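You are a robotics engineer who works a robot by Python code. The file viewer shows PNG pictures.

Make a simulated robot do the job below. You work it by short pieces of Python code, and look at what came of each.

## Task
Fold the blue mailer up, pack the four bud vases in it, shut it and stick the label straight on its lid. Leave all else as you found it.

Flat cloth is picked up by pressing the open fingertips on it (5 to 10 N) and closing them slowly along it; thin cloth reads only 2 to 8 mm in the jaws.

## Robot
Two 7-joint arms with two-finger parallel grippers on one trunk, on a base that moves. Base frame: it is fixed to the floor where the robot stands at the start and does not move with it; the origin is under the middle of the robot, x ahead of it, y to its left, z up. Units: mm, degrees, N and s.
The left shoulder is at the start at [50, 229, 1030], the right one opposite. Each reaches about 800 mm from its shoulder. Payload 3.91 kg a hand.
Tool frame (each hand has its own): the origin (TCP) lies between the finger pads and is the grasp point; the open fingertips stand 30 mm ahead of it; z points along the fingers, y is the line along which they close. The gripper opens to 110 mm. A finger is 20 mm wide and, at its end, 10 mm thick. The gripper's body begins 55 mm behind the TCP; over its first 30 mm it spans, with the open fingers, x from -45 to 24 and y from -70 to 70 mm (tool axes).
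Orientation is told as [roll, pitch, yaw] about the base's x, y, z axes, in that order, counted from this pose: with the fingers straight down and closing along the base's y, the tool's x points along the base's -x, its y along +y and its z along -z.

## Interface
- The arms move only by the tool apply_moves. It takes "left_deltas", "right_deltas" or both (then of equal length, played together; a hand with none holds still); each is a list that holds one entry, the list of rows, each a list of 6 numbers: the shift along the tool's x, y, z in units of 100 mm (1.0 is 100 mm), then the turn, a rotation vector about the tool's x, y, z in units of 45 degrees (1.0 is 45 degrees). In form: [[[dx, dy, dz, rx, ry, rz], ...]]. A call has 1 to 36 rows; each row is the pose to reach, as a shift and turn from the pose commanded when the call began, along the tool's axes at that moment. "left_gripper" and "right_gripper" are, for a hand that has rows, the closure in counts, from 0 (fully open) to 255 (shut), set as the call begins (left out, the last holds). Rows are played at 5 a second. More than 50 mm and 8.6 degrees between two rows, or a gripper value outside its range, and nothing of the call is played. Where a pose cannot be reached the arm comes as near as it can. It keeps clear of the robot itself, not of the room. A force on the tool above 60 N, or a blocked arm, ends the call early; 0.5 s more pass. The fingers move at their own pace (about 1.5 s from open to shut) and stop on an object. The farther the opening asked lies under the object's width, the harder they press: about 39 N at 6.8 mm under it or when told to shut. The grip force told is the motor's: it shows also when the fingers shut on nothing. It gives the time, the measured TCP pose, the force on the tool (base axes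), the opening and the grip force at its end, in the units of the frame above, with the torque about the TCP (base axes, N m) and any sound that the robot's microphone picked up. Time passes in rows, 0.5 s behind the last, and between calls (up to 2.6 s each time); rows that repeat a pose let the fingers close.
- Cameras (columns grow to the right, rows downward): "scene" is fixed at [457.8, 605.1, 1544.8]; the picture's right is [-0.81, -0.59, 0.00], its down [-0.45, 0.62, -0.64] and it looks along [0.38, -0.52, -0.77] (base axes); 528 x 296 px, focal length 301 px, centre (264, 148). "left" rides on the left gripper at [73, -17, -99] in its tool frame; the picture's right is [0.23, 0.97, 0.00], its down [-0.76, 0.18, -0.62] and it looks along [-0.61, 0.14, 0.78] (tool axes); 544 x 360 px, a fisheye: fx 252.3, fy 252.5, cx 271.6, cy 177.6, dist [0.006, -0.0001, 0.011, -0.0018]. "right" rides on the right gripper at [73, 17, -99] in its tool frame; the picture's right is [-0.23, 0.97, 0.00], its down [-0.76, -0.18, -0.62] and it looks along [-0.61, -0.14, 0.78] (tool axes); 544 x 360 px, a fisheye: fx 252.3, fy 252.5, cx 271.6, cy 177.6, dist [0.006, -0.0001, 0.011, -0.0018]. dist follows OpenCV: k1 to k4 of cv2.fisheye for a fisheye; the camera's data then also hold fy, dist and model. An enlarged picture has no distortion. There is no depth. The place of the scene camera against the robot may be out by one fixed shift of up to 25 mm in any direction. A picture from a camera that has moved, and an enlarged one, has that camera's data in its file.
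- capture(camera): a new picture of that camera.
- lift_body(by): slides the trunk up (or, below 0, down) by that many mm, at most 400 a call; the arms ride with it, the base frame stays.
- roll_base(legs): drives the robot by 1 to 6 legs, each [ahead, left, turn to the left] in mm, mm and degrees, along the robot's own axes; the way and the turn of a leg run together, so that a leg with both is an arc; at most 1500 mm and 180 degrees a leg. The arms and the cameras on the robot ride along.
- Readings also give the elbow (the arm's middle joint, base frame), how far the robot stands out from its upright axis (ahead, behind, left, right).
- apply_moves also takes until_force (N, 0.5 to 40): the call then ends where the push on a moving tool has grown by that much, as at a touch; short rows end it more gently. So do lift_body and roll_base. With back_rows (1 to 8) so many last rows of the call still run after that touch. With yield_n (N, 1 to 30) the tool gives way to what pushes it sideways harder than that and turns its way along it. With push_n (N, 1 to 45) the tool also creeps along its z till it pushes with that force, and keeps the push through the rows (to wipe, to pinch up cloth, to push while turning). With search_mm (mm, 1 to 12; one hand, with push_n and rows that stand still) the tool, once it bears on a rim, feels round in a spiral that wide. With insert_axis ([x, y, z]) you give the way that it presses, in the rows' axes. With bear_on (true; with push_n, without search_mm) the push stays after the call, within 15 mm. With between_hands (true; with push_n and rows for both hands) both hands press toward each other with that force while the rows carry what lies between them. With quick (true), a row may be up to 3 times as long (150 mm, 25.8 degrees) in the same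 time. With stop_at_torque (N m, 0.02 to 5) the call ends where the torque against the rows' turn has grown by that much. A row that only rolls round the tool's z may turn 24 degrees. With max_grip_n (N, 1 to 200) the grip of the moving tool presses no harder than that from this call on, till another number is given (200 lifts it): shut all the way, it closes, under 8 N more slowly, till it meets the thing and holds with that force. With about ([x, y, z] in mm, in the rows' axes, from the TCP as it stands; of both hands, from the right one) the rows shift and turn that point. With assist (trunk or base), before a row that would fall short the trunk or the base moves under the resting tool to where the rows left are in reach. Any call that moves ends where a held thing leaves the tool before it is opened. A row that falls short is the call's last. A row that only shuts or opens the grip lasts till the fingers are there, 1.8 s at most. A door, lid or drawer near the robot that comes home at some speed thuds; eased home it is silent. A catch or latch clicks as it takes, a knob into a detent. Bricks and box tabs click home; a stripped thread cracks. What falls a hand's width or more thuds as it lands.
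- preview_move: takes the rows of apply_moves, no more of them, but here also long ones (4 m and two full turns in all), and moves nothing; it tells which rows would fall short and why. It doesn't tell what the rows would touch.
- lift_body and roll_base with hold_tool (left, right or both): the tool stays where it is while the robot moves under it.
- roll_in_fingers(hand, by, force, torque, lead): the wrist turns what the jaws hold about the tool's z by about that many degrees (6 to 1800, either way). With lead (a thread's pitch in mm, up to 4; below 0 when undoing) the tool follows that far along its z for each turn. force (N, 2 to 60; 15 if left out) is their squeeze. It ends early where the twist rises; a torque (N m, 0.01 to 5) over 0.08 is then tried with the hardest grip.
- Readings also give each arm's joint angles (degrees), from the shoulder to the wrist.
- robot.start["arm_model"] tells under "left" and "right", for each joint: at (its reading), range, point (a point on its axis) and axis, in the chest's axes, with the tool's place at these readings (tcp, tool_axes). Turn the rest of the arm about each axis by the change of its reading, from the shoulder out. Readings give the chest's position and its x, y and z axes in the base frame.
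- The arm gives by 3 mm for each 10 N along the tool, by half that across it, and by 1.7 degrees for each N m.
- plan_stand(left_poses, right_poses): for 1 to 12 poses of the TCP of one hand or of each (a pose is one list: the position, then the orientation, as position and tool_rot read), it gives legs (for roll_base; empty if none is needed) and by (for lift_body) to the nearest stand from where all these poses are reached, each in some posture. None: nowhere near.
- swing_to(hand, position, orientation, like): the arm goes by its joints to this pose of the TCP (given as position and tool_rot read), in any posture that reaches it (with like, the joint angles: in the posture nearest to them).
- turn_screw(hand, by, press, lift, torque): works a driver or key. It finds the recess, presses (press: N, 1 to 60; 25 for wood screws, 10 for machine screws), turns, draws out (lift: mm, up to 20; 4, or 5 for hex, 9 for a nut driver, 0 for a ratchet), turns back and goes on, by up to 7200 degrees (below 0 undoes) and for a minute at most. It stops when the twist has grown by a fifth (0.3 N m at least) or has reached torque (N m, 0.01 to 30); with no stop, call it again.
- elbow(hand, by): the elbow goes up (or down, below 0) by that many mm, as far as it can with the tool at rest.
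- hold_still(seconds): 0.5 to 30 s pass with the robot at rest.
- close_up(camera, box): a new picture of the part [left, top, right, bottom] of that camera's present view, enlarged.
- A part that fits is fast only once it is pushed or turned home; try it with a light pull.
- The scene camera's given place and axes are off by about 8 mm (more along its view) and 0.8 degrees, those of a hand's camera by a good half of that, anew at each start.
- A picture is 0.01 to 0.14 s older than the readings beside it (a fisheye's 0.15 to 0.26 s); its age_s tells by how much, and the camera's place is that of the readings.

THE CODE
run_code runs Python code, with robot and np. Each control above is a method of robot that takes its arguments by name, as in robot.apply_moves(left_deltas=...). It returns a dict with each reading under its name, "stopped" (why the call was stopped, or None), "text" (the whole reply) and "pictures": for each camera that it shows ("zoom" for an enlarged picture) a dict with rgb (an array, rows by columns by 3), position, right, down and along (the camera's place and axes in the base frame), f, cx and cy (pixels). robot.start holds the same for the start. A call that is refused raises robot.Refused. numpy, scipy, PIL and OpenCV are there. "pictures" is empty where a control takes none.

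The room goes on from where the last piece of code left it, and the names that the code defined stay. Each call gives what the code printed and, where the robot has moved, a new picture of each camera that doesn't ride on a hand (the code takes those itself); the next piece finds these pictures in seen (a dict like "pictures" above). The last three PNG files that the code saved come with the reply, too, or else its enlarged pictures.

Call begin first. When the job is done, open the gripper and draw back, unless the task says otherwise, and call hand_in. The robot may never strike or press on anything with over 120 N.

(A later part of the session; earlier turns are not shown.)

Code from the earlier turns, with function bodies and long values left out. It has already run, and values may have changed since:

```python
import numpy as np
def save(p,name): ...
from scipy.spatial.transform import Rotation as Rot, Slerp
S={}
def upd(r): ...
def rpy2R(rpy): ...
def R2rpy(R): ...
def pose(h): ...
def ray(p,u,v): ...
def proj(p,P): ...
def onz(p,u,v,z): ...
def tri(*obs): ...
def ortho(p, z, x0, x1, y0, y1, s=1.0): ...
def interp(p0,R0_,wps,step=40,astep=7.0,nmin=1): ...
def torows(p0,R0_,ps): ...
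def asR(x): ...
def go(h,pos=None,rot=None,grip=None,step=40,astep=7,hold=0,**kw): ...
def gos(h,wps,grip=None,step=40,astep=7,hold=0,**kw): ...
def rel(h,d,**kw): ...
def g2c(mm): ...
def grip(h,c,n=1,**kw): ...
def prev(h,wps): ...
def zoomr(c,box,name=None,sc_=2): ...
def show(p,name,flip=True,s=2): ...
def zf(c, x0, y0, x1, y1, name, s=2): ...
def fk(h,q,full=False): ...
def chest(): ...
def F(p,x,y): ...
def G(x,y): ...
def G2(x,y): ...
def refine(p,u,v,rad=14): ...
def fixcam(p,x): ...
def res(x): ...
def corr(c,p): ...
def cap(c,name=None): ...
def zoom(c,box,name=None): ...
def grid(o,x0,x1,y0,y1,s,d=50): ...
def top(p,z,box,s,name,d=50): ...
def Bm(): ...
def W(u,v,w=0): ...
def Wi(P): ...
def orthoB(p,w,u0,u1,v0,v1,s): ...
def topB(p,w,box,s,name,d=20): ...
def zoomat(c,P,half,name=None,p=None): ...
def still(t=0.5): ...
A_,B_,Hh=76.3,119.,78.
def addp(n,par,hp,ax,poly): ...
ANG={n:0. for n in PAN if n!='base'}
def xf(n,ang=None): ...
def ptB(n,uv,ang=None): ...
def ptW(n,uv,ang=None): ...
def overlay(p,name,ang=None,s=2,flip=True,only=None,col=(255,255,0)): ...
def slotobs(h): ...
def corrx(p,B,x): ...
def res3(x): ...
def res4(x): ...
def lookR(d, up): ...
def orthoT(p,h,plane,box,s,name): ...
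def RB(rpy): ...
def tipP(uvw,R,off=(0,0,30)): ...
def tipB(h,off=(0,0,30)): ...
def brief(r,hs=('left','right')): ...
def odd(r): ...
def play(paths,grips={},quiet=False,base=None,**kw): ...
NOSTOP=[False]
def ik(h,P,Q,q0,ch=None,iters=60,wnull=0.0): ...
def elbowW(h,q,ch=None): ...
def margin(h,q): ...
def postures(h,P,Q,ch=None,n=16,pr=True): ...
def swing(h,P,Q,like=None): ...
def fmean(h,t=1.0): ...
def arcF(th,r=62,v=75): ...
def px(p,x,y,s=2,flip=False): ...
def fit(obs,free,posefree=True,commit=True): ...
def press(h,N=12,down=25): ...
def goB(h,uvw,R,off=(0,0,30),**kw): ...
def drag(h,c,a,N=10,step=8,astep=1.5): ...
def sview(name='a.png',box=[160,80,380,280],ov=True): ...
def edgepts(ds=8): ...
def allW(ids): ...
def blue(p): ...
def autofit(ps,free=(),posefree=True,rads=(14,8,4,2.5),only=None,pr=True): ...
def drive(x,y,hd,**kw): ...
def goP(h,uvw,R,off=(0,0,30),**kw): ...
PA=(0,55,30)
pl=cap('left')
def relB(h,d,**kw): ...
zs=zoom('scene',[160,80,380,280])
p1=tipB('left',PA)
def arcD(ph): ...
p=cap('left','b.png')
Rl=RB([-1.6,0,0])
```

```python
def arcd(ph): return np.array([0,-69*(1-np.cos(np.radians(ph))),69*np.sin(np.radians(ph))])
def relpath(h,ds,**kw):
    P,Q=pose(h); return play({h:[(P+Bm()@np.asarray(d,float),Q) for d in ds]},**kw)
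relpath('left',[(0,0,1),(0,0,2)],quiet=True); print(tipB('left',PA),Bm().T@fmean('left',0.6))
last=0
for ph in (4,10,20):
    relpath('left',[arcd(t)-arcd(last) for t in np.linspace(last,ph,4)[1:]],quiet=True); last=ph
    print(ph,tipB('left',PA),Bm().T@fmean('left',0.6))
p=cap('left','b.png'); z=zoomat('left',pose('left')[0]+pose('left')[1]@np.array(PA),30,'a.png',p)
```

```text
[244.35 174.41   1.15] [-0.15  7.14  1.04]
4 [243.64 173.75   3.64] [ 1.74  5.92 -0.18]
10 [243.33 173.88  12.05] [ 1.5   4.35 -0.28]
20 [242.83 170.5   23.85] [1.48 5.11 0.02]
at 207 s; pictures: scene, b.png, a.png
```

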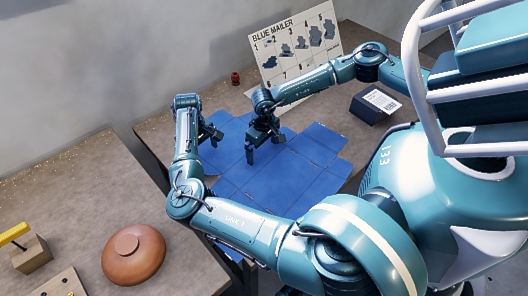

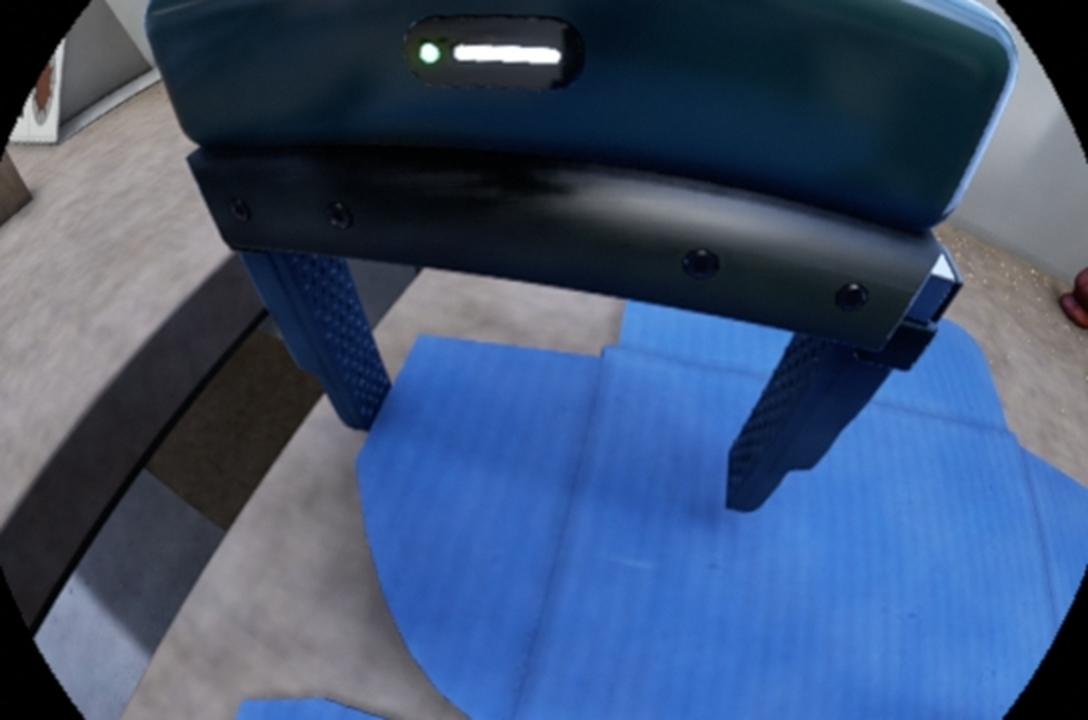

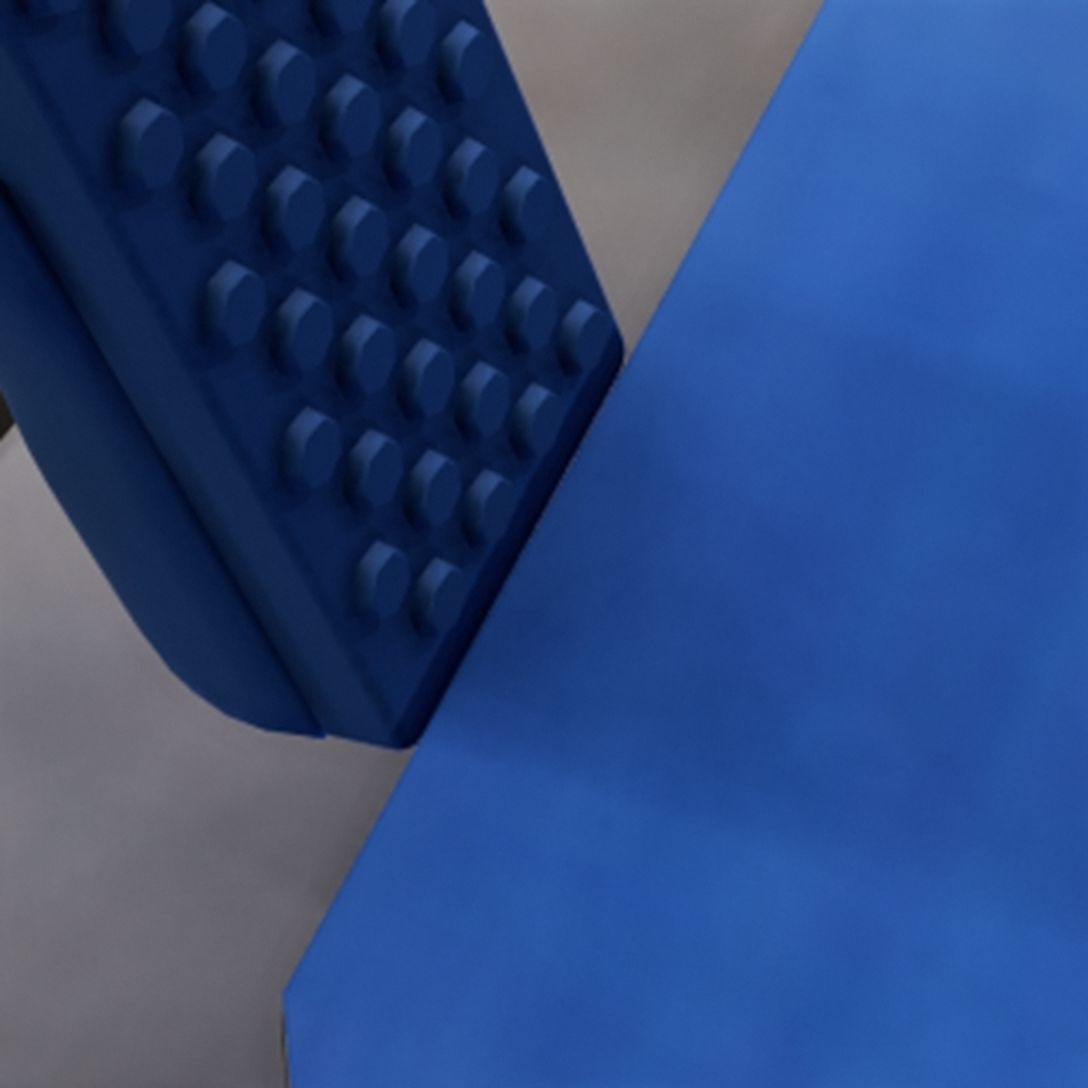

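```python
def arcd2(ph):
    r=69-2.0*np.clip((ph-20)/15,0,1); return np.array([0,r*np.cos(np.radians(ph))-69,r*np.sin(np.radians(ph))])
last=20
for ph in (30,40,50,62,75):
    relpath('left',[arcd2(t)-arcd2(last) for t in np.linspace(last,ph,5)[1:]],quiet=True); last=ph
    f=Bm().T@fmean('left',0.6); print(ph,tipB('left',PA),f)
    if np.linalg.norm(f)<0.8 or np.linalg.norm(f)>18: break
p=cap('left','b.png')
```

```text
30 [242.22 160.96  33.97] [-0.33 -0.01 -0.12]
at 209 s; pictures: scene, b.png
```

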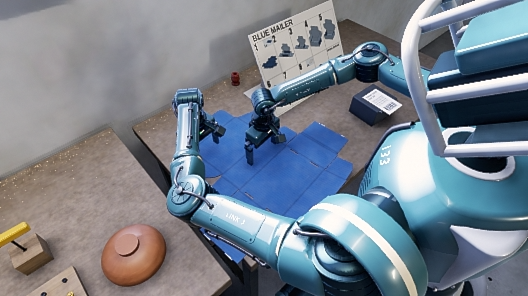

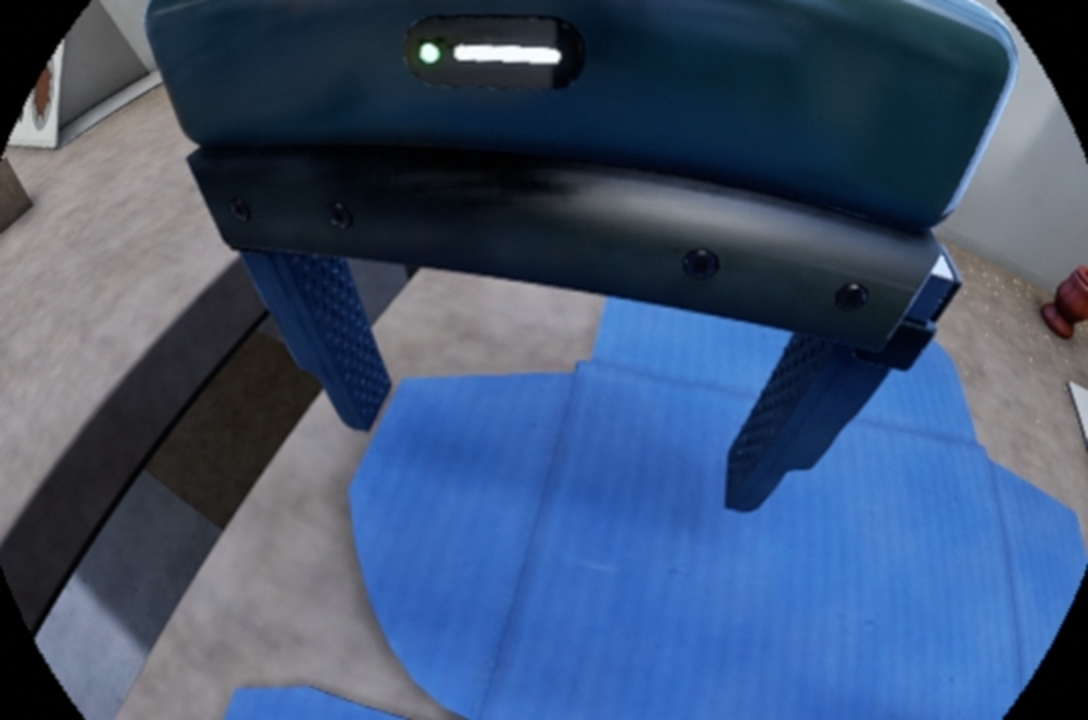

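```python
relB('left',[0,22,0],quiet=True); goP('left',(242,182,5),Rl,PA)
relB('left',[0,0,-10],step=1,until_force=2,quiet=True); print(tipB('left',PA),fmean('left'))
r=relB('left',[0,-10,0],step=0.7,until_force=2.5,quiet=True); print(tipB('left',PA),Bm().T@fmean('left'))
p=cap('left'); z=zoomat('left',pose('left')[0]+pose('left')[1]@np.array(PA),30,'a.png',p)
```

```text
[243.48 177.03  -1.51] [-0.23 -0.13  0.07]
[243.45 173.93   0.89] [1.21 1.89 0.32]
at 217 s; pictures: scene, a.png
```

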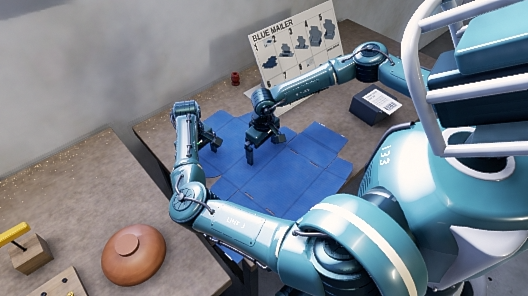

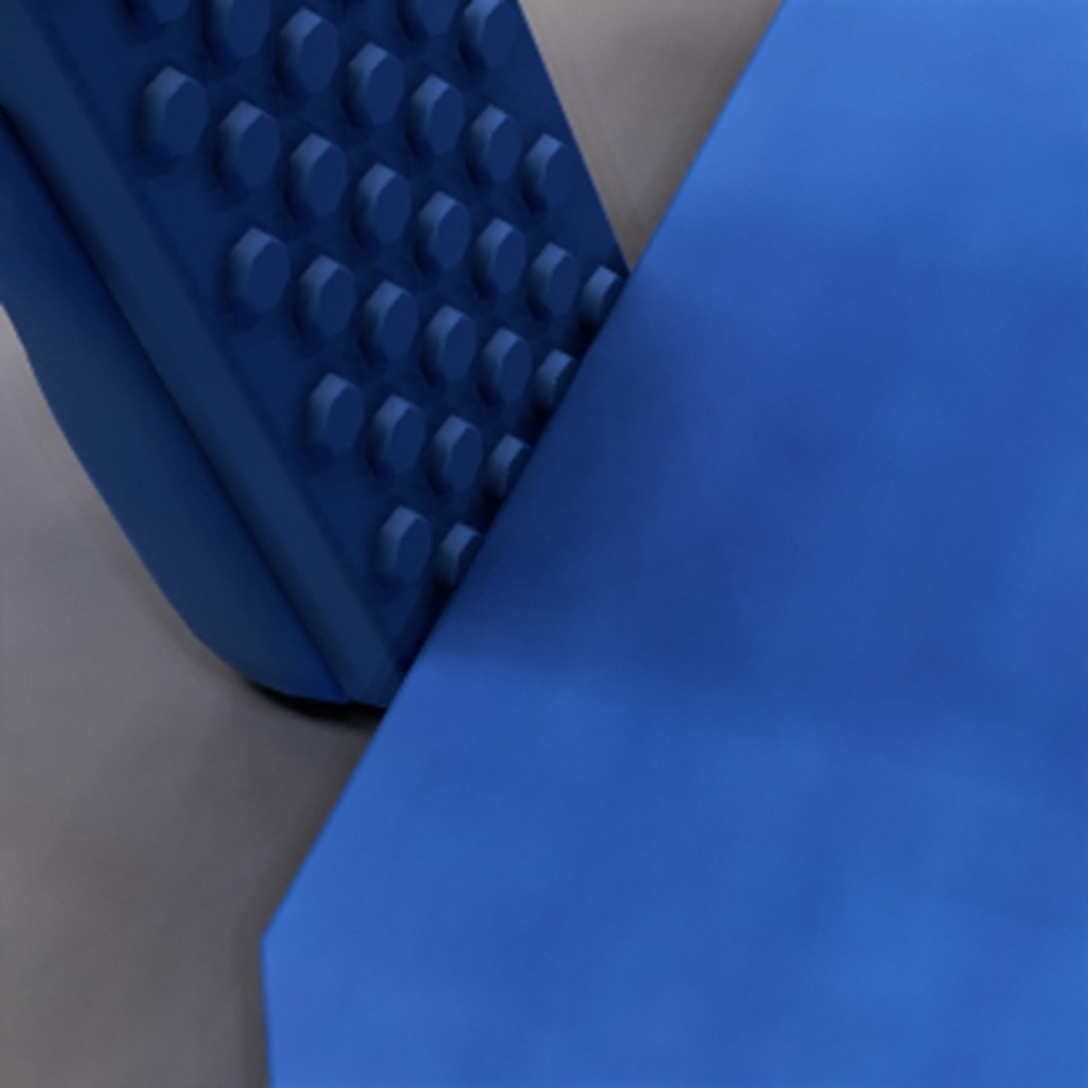

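```python
for i in range(5):
    relpath('left',[(0,-0.7,0)],quiet=True); f=Bm().T@fmean('left',0.6); print(f)
    if f[1]>4.5: break
def arcd3(ph):
    r=69-1.0*np.clip((ph-20)/15,0,1); return np.array([0,r*np.cos(np.radians(ph))-69,r*np.sin(np.radians(ph))])
last=3
for ph in (10,20,30,40,50,62,75):
    relpath('left',[arcd3(t)-arcd3(last) for t in np.linspace(last,ph,5)[1:]],quiet=True); last=ph
    f=Bm().T@fmean('left',0.6); print(ph,tipB('left',PA),f)
    if np.linalg.norm(f)<0.7 or np.linalg.norm(f)>18: break
p=cap('left','b.png')
```

```text
[ 1.2   2.04 -0.01]
[1.57 2.53 0.35]
[ 0.38  3.13 -0.25]
[-1.03  3.98  0.39]
[-0.7   6.02  0.68]
10 [244.08 172.73   9.76] [ 3.07  4.81 -0.28]
20 [245.28 170.82  20.45] [2.48 5.4  0.24]
30 [244.23 164.77  31.83] [0.66 7.9  1.89]
40 [244.41 157.    44.14] [0.42 5.86 2.99]
50 [244.59 148.71  52.44] [-0.65  5.42  3.93]
62 [243.28 136.2   57.46] [0.82 2.88 1.6 ]
75 [242.89 122.23  64.28] [0.14 1.3  0.62]
at 234 s; pictures: scene, b.png
```

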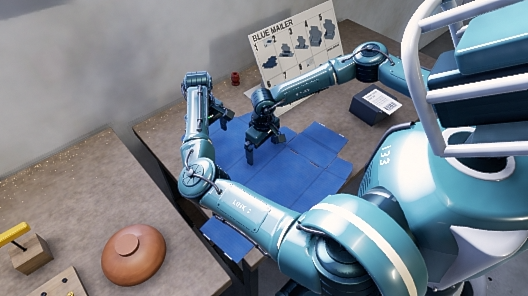

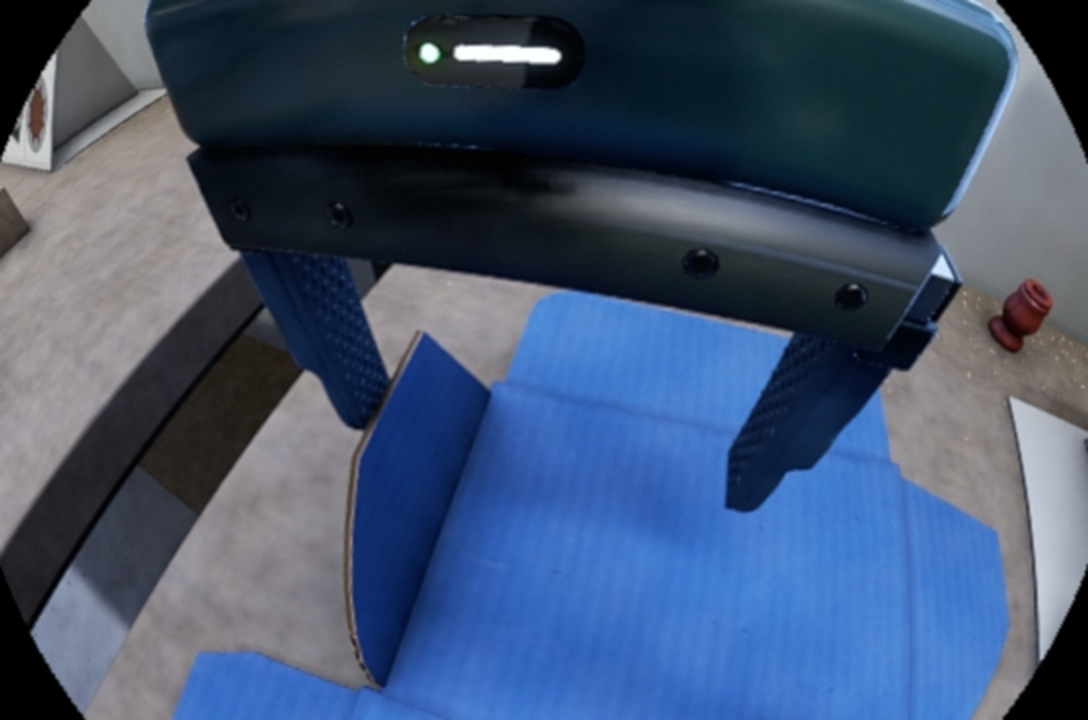

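```python
ANG['dL']=76
relpath('left',[(0,10,-4),(0,20,-8),(0,30,-12),(0,45,-12),(0,60,-5),(0,70,10),(-15,70,30)],quiet=True); still(1)
pl=cap('left'); zs=zoom('scene',[160,80,380,280])
ANG['dL']=48; autofit([pl,zs],['dL']); overlay(pl,'a.png'); overlay(zs,'b.png',flip=False)
```

```text
fit [704.56 152.73] -4.46 {'dL': (49.4, 34)} n 243 med 0.08
at 237 s; pictures: scene, a.png, b.png
```

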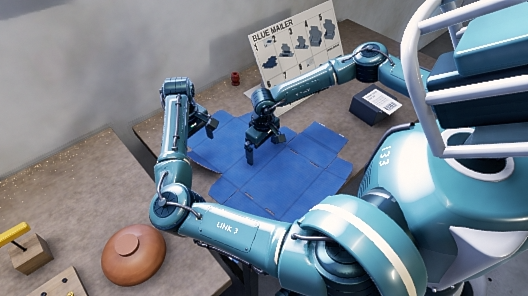

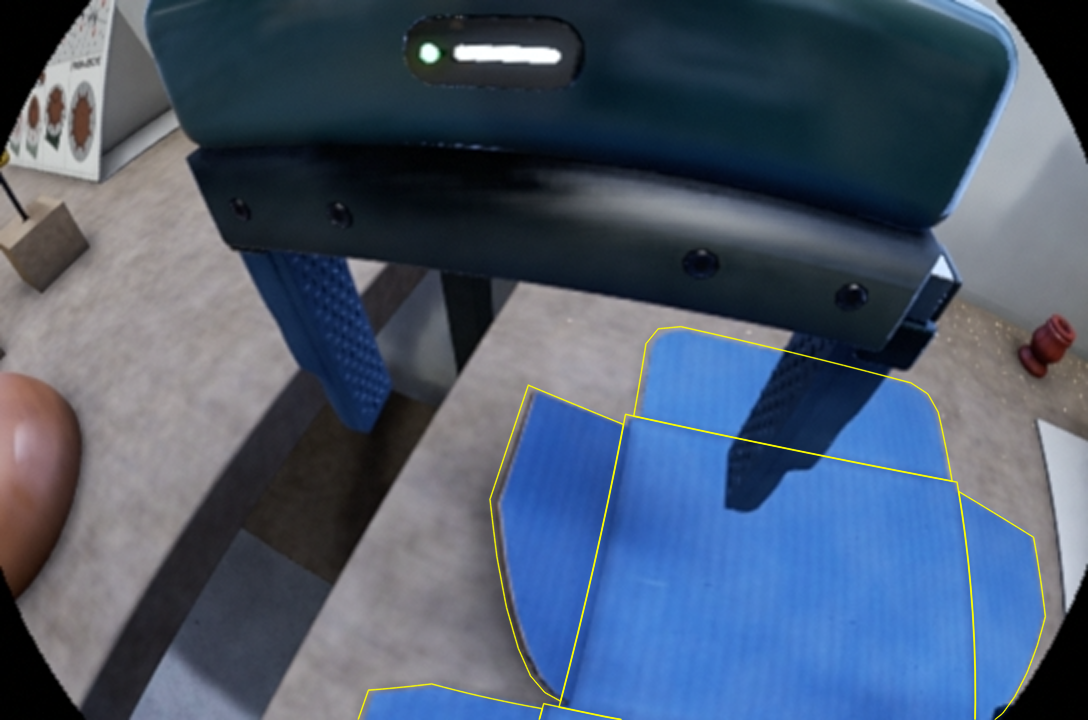

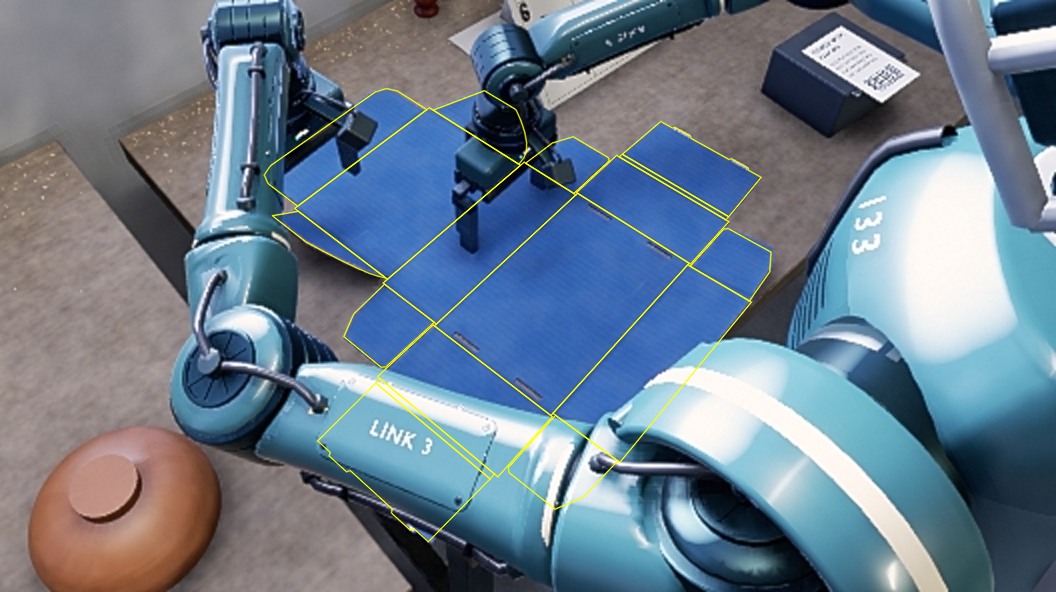

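```python
CMD={}; NF={'left':0,'right':0}
def cp(h): return CMD[h] if h in CMD else pose(h)
def filt(h,g=None):
    if h not in CMD: return
    P,Q=pose(h); P0,Q0=CMD[h]
    if np.linalg.norm(S[h+'_force'])>2.5 and np.linalg.norm(P-P0)<20: return
    if np.linalg.norm(P-P0)>8: CMD[h]=(P,Q); NF[h]=1; return
    NF[h]+=1; g=g or max(0.25,1/(NF[h]+1))
    CMD[h]=(P0+g*(P-P0),Q0@Rot.from_rotvec(g*Rot.from_matrix(Q0.T@Q).as_rotvec()).as_matrix())
def play(paths,grips={},quiet=False,**kw):
    n=max(len(v) for v in paths.values())
    paths={h:v+[v[-1]]*(n-len(v)) for h,v in paths.items()}; i=0
    while i<n:
        m=min(36,n-i); a={}
        for h,v in paths.items():
            a[h+'_deltas']=[torows(*cp(h),v[i:i+m])]
            if grips.get(h) is not None: a[h+'_gripper']=int(grips[h])
        r=upd(robot.apply_moves(**a,**kw))
        bad=r['stopped'] or any('reach' in k for k in r)
        for h,v in paths.items():
            if bad or any(k in kw for k in ('push_n','yield_n','assist')): CMD[h]=pose(h); NF[h]=0
            else: CMD[h]=v[i+m-1]
        i+=m
        if bad: break
        if odd(r) and i<n: brief(r,tuple(paths))
    if not quiet or (r['stopped'] and 'until_force' not in kw) or odd(r): brief(r,tuple(paths))
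    if any('out of reach' in k for k in r) and not NOSTOP[0]: raise RuntimeError('out of reach')
    MOVED.update(paths); return r
MOVED=set()
def still(t=0.5):
    r=upd(robot.hold_still(seconds=t))
    for h in list(MOVED): filt(h)
    MOVED.clear(); return r
def go(h,pos=None,rot=None,grip=None,step=40,astep=7,hold=0,**kw):
    ps=interp(*cp(h),[(pos,asR(rot))],step,astep); ps+= [ps[-1]]*hold
    return play({h:ps},{h:grip},**kw)
def gos(h,wps,grip=None,step=40,astep=7,hold=0,**kw):
    ps=interp(*cp(h),[(p,asR(r)) for p,r in wps],step,astep); ps+= [ps[-1]]*hold
    return play({h:ps},{h:grip},**kw)
def rel(h,d,**kw): return go(h,cp(h)[0]+np.asarray(d,float),None,**kw)
def relpath(h,ds,**kw):
    P,Q=cp(h); return play({h:[(P+Bm()@np.asarray(d,float),Q) for d in ds]},**kw)
def grip(h,c,n=1,**kw): kw.setdefault('quiet',True); return play({h:[cp(h)]*n},{h:c},**kw)
def press(h,N=12,down=25):
    r=go(h,cp(h)[0]+cp(h)[1][:,2]*down,step=3,until_force=3,quiet=True)
    r=play({h:[cp(h)]*5},push_n=N,bear_on=True,quiet=True); print(h,'press',tipB(h),S[h+'_force'],S[h+'_ft_torque'])
    P,Q=pose(h); CMD[h]=(P+Q[:,2]*N*0.3,Q); return r
def goP(h,uvw,R,off=(0,0,30),**kw):
    goB(h,uvw,R,off,**kw); still(); kw.pop('grip',None); kw.pop('hold',None); goB(h,uvw,R,off,**kw)
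_drive=drive
def drive(*a,**k):
    r=_drive(*a,**k); CMD.clear(); return r
def lift(by,**k):
    r=upd(robot.lift_body(by=by,**k)); CMD.clear(); print('chest',S['chest position'],r['stopped']); return r
_swing=swing
def swing(h,*a,**k):
    r=_swing(h,*a,**k); CMD.pop(h,None); return r
def elbow(h,by):
    r=upd(robot.elbow(hand=h,by=by)); print(h,'elbow',S[h+'_elbow'],S[h+'_joint angles']); return r
def prev(h,wps):
    p0,Q0=cp(h); ps=[(np.asarray(p,float),asR(r)) for p,r in wps]
    r=robot.preview_move(**{h+'_deltas':[torows(p0,Q0,ps)]}); print(h,r['text']); return 'every row' in r['text']
rel('right',[0,0,35],quiet=True); Rr=RB([0,0,0]); goP('right',(-30,0,12),Rr); press('right',25)
ph=np.radians(51); dz=np.array([0,-np.cos(ph),-np.sin(ph)])
Rp=lookR(dz,(-1,0,0)); tp=np.array([241,106.5,1.5])-dz*42
def rotv(th): return Rot.from_rotvec(np.array([0,-1,0])*np.radians(th)).as_matrix()
def lidpose(th):
    Rr_=rotv(th); hp=np.array([A_,0,1.5]); R=Bm()@Rr_@Rp; return tipP(hp+Rr_@(tp-hp),R),R
Rl=Bm()@Rp
prev('left',[(tipP(tp-dz*55,Rl),Rl)]+[lidpose(t) for t in range(0,101,10)])
```

```text
right press [-32.67   0.23   1.9 ] [-3.6, -5.1, 23.7] [-0.1, 0.12, 0.01]
left every row is in reach
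at 242 s; pictures: scene
```

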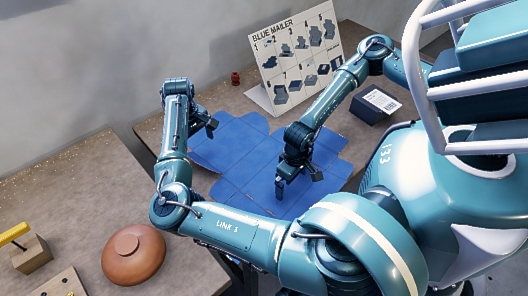

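```python
gos('left',[(tipP(tp-dz*70+np.array([0,0,25]),Rl),Rl),(tipP(tp-dz*50,Rl),Rl)],grip=g2c(32),step=15,astep=5,quiet=True); still()
goB('left',tp-dz*20,Rl,step=10); still(); cap('left','a.png')
goB('left',tp,Rl,step=10); still(); brief({},('left',)); print(S['left_elbow']); cap('left','b.png')
```

```text
t=None
  left: tipB=[242.3 134.7  33.7] rot=[-39.0, 0.1, -4.6] F=[0.3, -0.2, -0.1] open=32.4 g=0.0 q=[54, 33, -45, 60, 89, -78, 20]
[696.1, 530.5, 984.3]
at 249 s; pictures: scene, a.png, b.png
```

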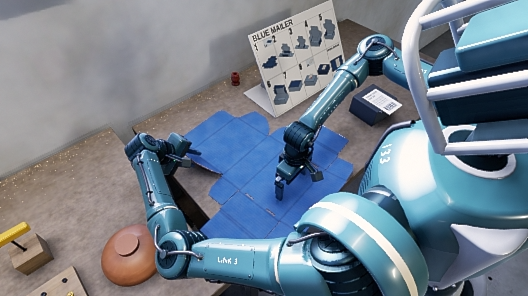

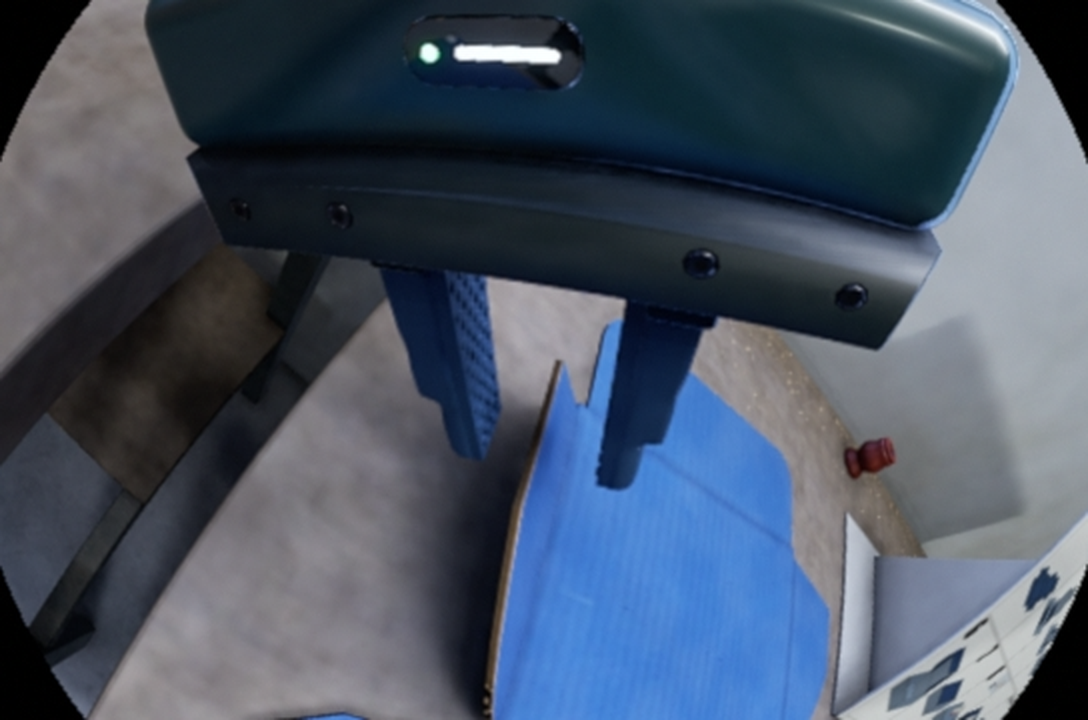

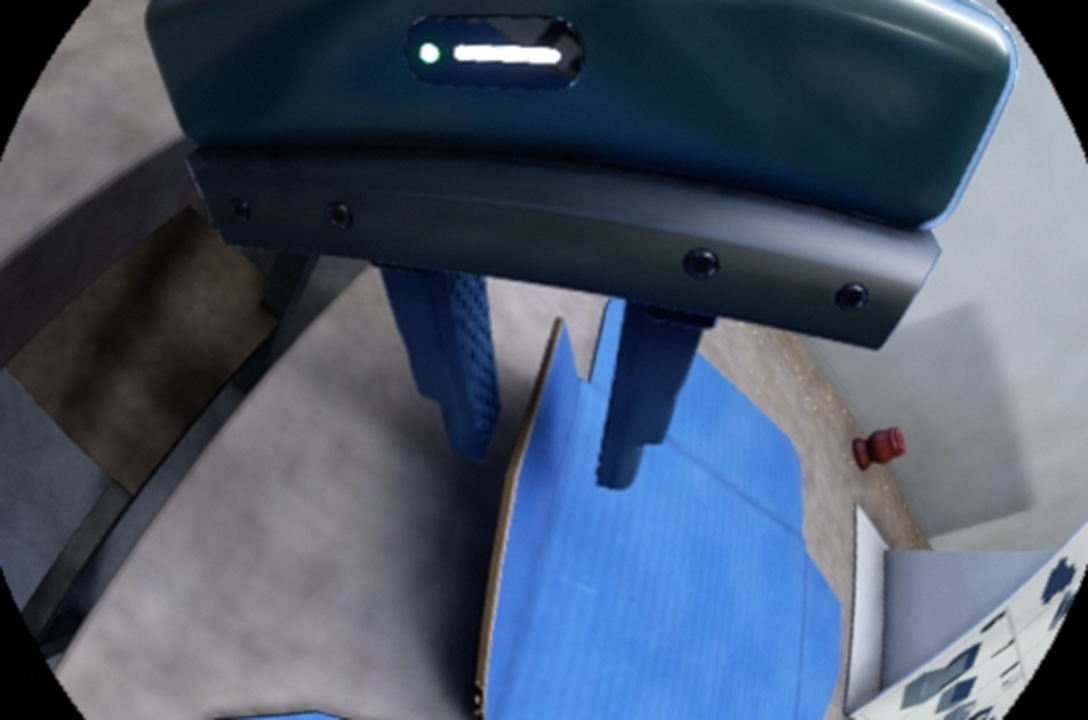

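```python
grip('left',255,n=3,max_grip_n=8); still(); brief({},('left',))
last=0
for th in (15,35,55):
    gos('left',[lidpose(t) for t in np.arange(last+2.5,th+.1,2.5)],quiet=True); last=th
    f=Bm().T@fmean('left',0.6); print(th,tipB('left'),f,S['left_ft_torque'],S['left_elbow'],S['left_joint angles'],S['right_force'])
    if np.linalg.norm(f)>15: break
ANG['B']=last; ANG['dL']=51
z=sview()
```

```text
t=None
  left: tipB=[242.6 134.6  36.1] rot=[-39.2, -0.4, -4.6] F=[-2.5, -0.7, 0.9] open=2.2 g=19.2 q=[54, 34, -46, 60, 91, -77, 20]
15 [228.64 133.07  74.  ] [-0.44 -0.46 -3.43] [0.08, -0.17, 0.08] [666.6, 583.4, 980.9] [47.4, 43.3, -43.4, 83.1, 84.5, -66.2, 26.0] [-2.9, -4.2, 25.4]
35 [193.86 132.88 120.82] [ 1.44 -1.69 -3.75] [-0.02, -0.18, 0.13] [621.5, 640.0, 988.5] [37.6, 54.5, -39.5, 107.6, 71.5, -51.0, 32.9] [-3.6, -3.9, 26.3]
55 [144.05 134.76 156.89] [ 2.03 -1.43 -3.12] [0.01, -0.19, 0.02] [577.5, 683.0, 1002.4] [22.4, 64.1, -34.0, 127.1, 44.5, -35.6, 47.1] [-3.1, -3.7, 23.8]
at 259 s; pictures: scene, a.png
```

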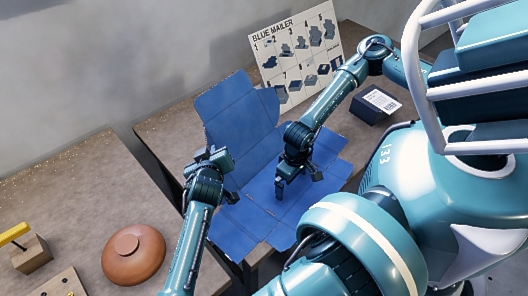

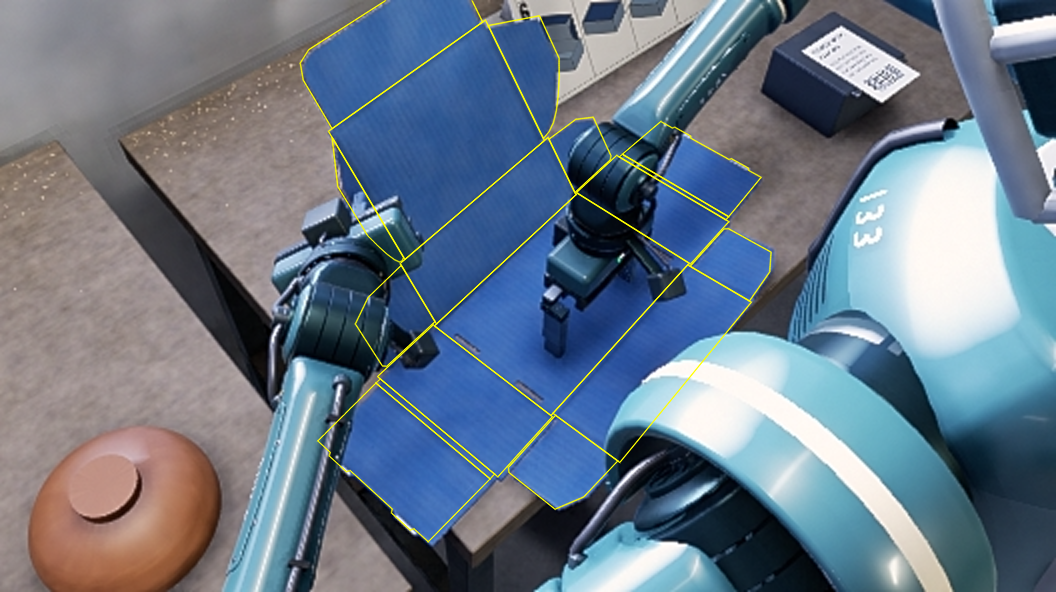

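```python
for th in (70,85,100):
    gos('left',[lidpose(t) for t in np.arange(last+2.5,th+.1,2.5)],quiet=True); last=th
    f=Bm().T@fmean('left',0.6); print(th,tipB('left'),f,S['left_ft_torque'],S['left_elbow'],S['left_joint angles'],S['right_force'])
    if np.linalg.norm(f)>15 or S['left_elbow'][2]<900: break
ANG['B']=last
z=sview(box=[150,40,400,280])
```

```text
70 [105.86 134.06 167.77] [2.63 0.27 1.03] [-0.01, -0.17, 0.17] [527.0, 690.0, 981.7] [0.3, 62.4, -21.3, 136.7, 15.4, -29.2, 55.3] [-2.7, -3.2, 23.2]
85 [ 60.26 134.73 169.98] [2.29 3.5  3.55] [-0.14, -0.27, 0.29] [434.2, 670.5, 935.0] [-22.7, 48.9, -10.2, 140.5, -9.3, -17.3, 50.0] [-3.1, -4.6, 24.4]
100 [ 15.72 133.88 160.8 ] [0.89 3.45 3.81] [-0.09, -0.23, 0.24] [335.9, 619.1, 902.9] [-36.9, 30.5, -4.9, 137.2, -24.0, 5.7, 38.9] [-3.6, -4.4, 27.0]
at 266 s; pictures: scene, a.png
```

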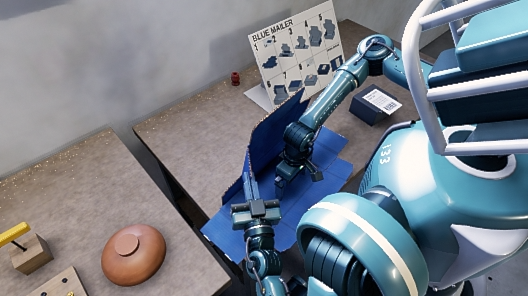

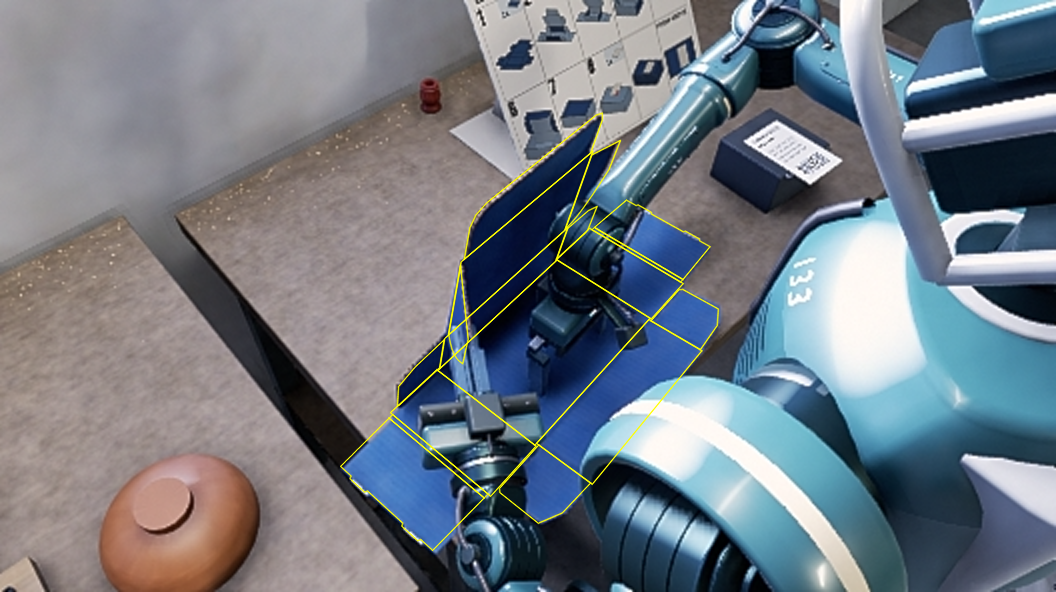

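```python
gos('left',[lidpose(t) for t in np.arange(97.5,79,-2.5)],quiet=True); print(Bm().T@fmean('left',0.6),S['left_ft_torque'])
rel('right',[0,0,35],quiet=True); Rr=RB([0,0,0]); goP('right',(-55,-218,14),Rr); press('right',30)
def lidpose2(th,hr):
    hp=np.array([A_,0,1.5]); R=Bm()@rotv(hr)@Rp; off=(0,0,18)
    return tipP(hp+rotv(th)@(tp-dz*12-hp),R,off),R
print(prev('left',[lidpose2(t,min(80+(t-80)*0.2,88)) for t in range(85,126,5)]))
ANG['B']=80; z=sview(box=[150,40,400,280])
```

```text
[1.14 1.76 3.93] [0.02, -0.15, 0.13]
right press [ -55.49 -217.45    2.1 ] [-4.7, -4.0, 30.2] [0.12, 0.12, -0.05]
left left hand would fall short: row 4 (row 4: joint 4 at its end (1 is at the shoulder); short by 15.0 mm and 1.0 degrees; another posture of the arm reaches the last pose; with assist the robot looks for a place from which the rows are in reach)
False
at 275 s; pictures: scene, a.png
```

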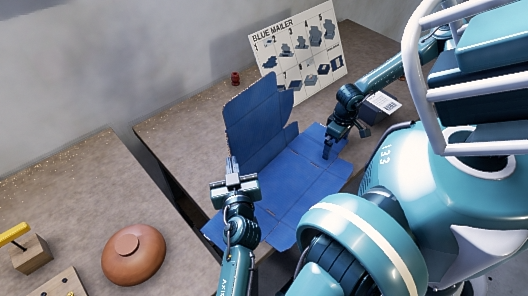

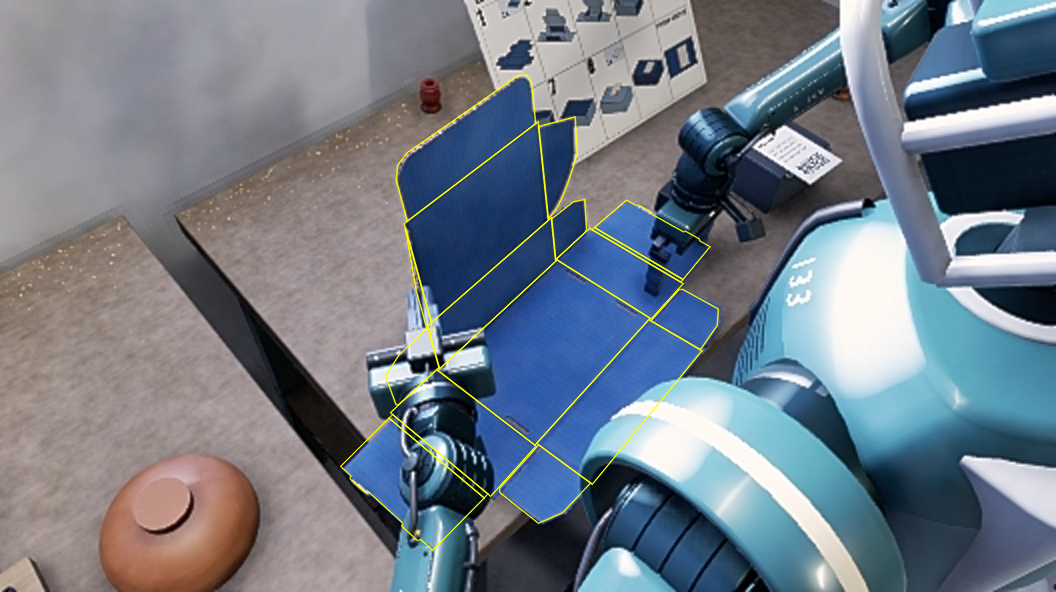

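```python
def hrl(t): return min(t,96) if t<112 else 96-(t-112)*0.3
if prev('left',[lidpose2(t,hrl(t)) for t in range(85,126,5)]):
    last=80
    for th in (100,112.5,125):
        gos('left',[lidpose2(t,hrl(t)) for t in np.arange(last+2.5,th+.1,2.5)],quiet=True); last=th
        f=Bm().T@fmean('left',0.6); print(th,tipB('left'),f,S['left_ft_torque'],S['left_elbow'],S['left_opening'],S['right_force'])
        if np.linalg.norm(f)>15: break
    ANG['B']=last; z=sview(box=[150,40,400,280]); cap('right','b.png')
```

```text
left every row is in reach
100 [ 17.49 133.65 162.54] [0.95 0.86 6.2 ] [-0.14, -0.5, 0.09] [351.7, 632.7, 911.1] 2.5 [-4.3, -4.2, 27.9]
112.5 [-15.35 134.84 141.99] [-0.06  1.1   4.8 ] [-0.09, -0.37, 0.09] [301.9, 619.9, 923.2] 5.2 [-4.9, -4.0, 31.6]
125 [-41.47 134.69 117.67] [-0.16  2.21  5.08] [-0.07, -0.53, 0.23] [271.4, 609.3, 938.8] 9.9 [-3.7, -4.1, 30.8]
at 282 s; pictures: scene, a.png, b.png
```

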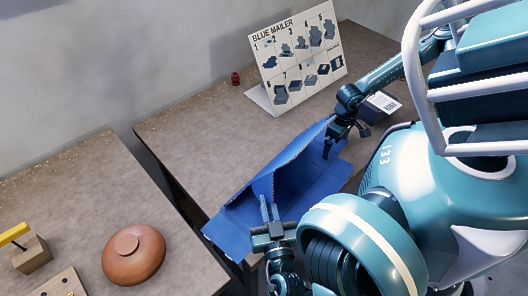

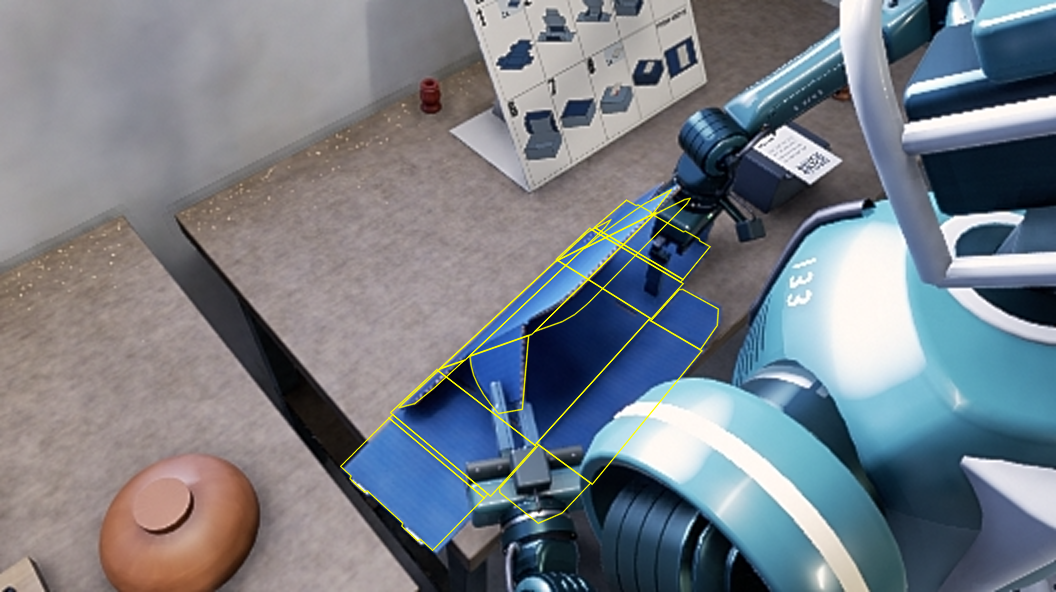

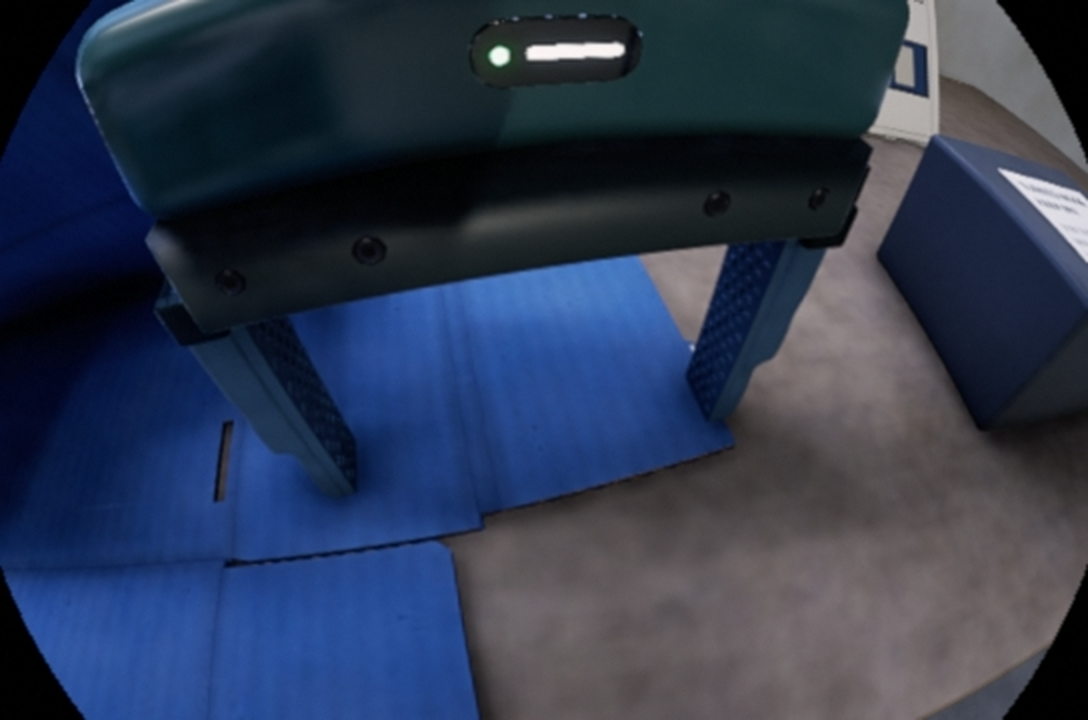

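```python
gos('left',[lidpose2(t,hrl(t)) for t in np.arange(122.5,89,-2.5)],quiet=True); print(Bm().T@fmean('left',0.6),S['left_ft_torque'],S['left_opening'])
grip('left',g2c(70),n=3); still(1)
ANG['B']=88; zs=zoom('scene',[150,40,400,280]); pl=cap('left')
autofit([zs],['B','lid','dL'],posefree=False); overlay(zs,'a.png',flip=False); overlay(pl,'b.png')
```

```text
[-0.75  0.25 -0.8 ] [0.03, 0.16, -0.06] 2.6
fit [704.56 152.73] -4.46 {'B': (86.1, 3), 'lid': (-0.4, 19), 'dL': (49.7, 16)} n 228 med 0.04
at 289 s; pictures: scene, a.png, b.png
```

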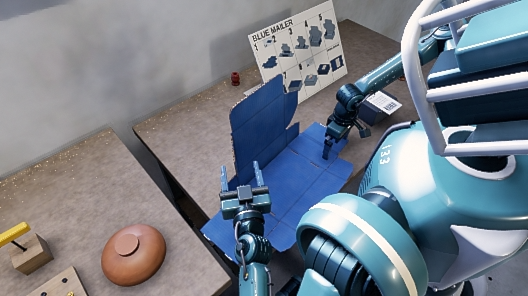

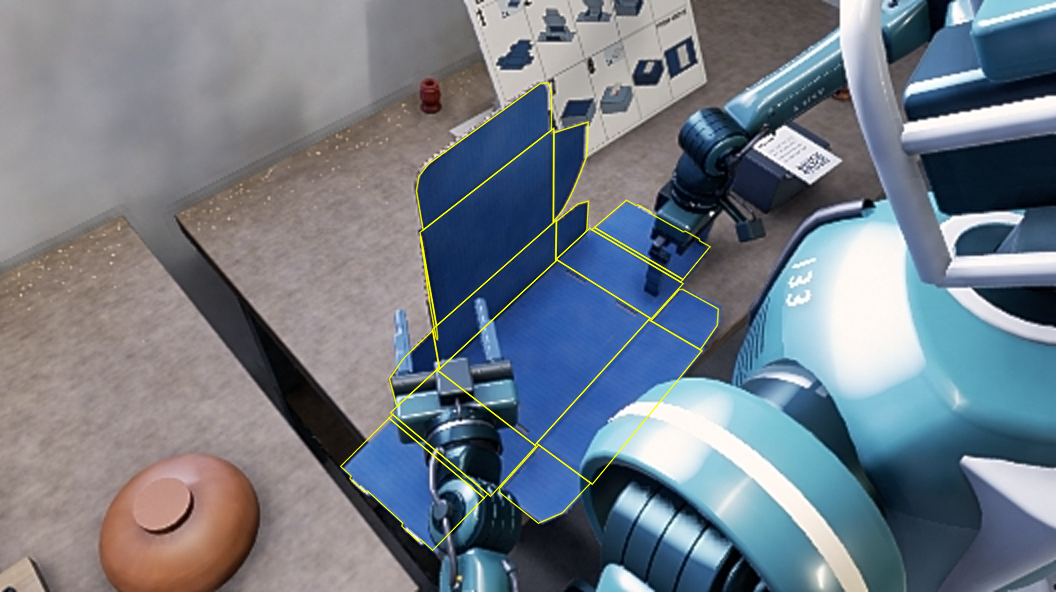

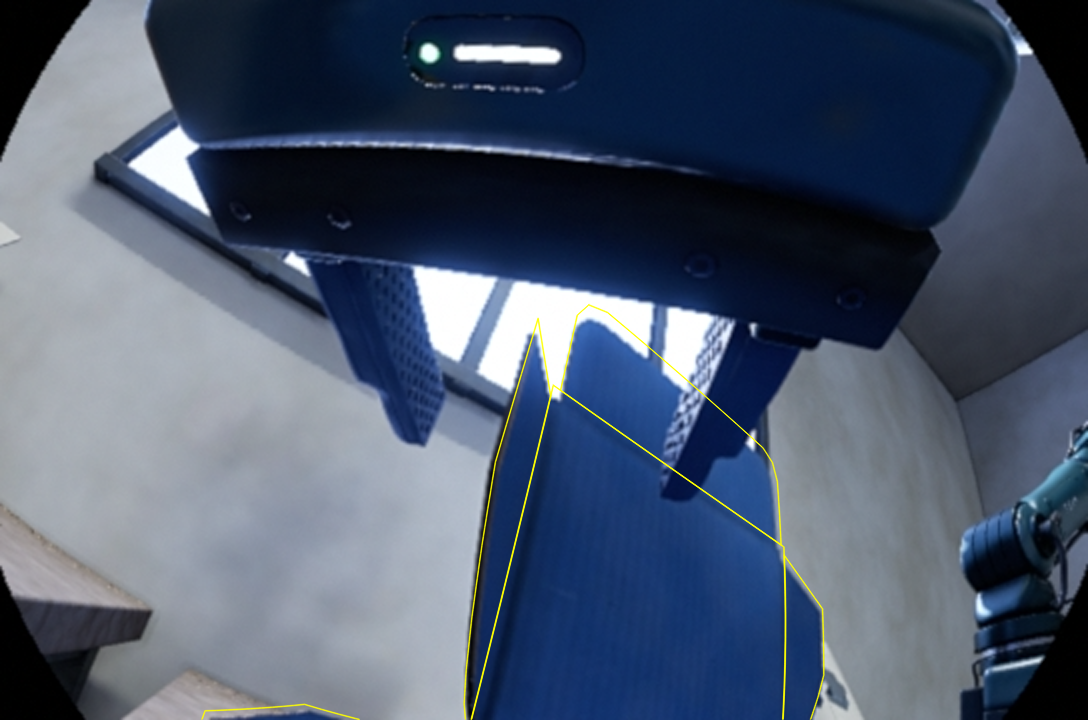

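```python
def flappose(th,ph,s=42):
    d=np.array([0,-np.cos(np.radians(ph)),-np.sin(np.radians(ph))]); Rp_=lookR(d,(-1,0,0)); t=np.array([238,107.5,1.5])-d*s
    hp=np.array([A_,0,1.5]); R=Bm()@rotv(th)@Rp_; return tipP(hp+rotv(th)@(t-hp),R),R
path=[flappose(86,p) for p in np.arange(50,-7,-4)]
if prev('left',path):
    gos('left',[flappose(86,50)],step=10,quiet=True); grip('left',255,n=3,max_grip_n=8)
    gos('left',path[1:8],quiet=True); print(Bm().T@fmean('left',0.6),S['left_ft_torque'],S['left_elbow'])
    gos('left',path[8:],quiet=True); print(Bm().T@fmean('left',0.6),S['left_ft_torque'],S['left_elbow'])
    grip('left',g2c(50),n=3); still(1)
    ANG['dL']=0; zs=zoom('scene',[150,40,400,280]); pl=cap('left')
    autofit([zs],['B','lid','dL'],posefree=False); overlay(zs,'a.png',flip=False); overlay(pl,'b.png')
```

```text
left every row is in reach
[-0.1   1.49  1.64] [-0.25, -0.03, 0.11] [522.4, 708.4, 1022.2]
[0.11 3.68 1.86] [-0.08, 0.06, 0.01] [592.5, 661.1, 985.9]
fit [704.56 152.73] -4.46 {'B': (83.7, 1), 'lid': (-0.9, 3), 'dL': (6.7, 19)} n 208 med 0.04
at 303 s; pictures: scene, a.png, b.png
```

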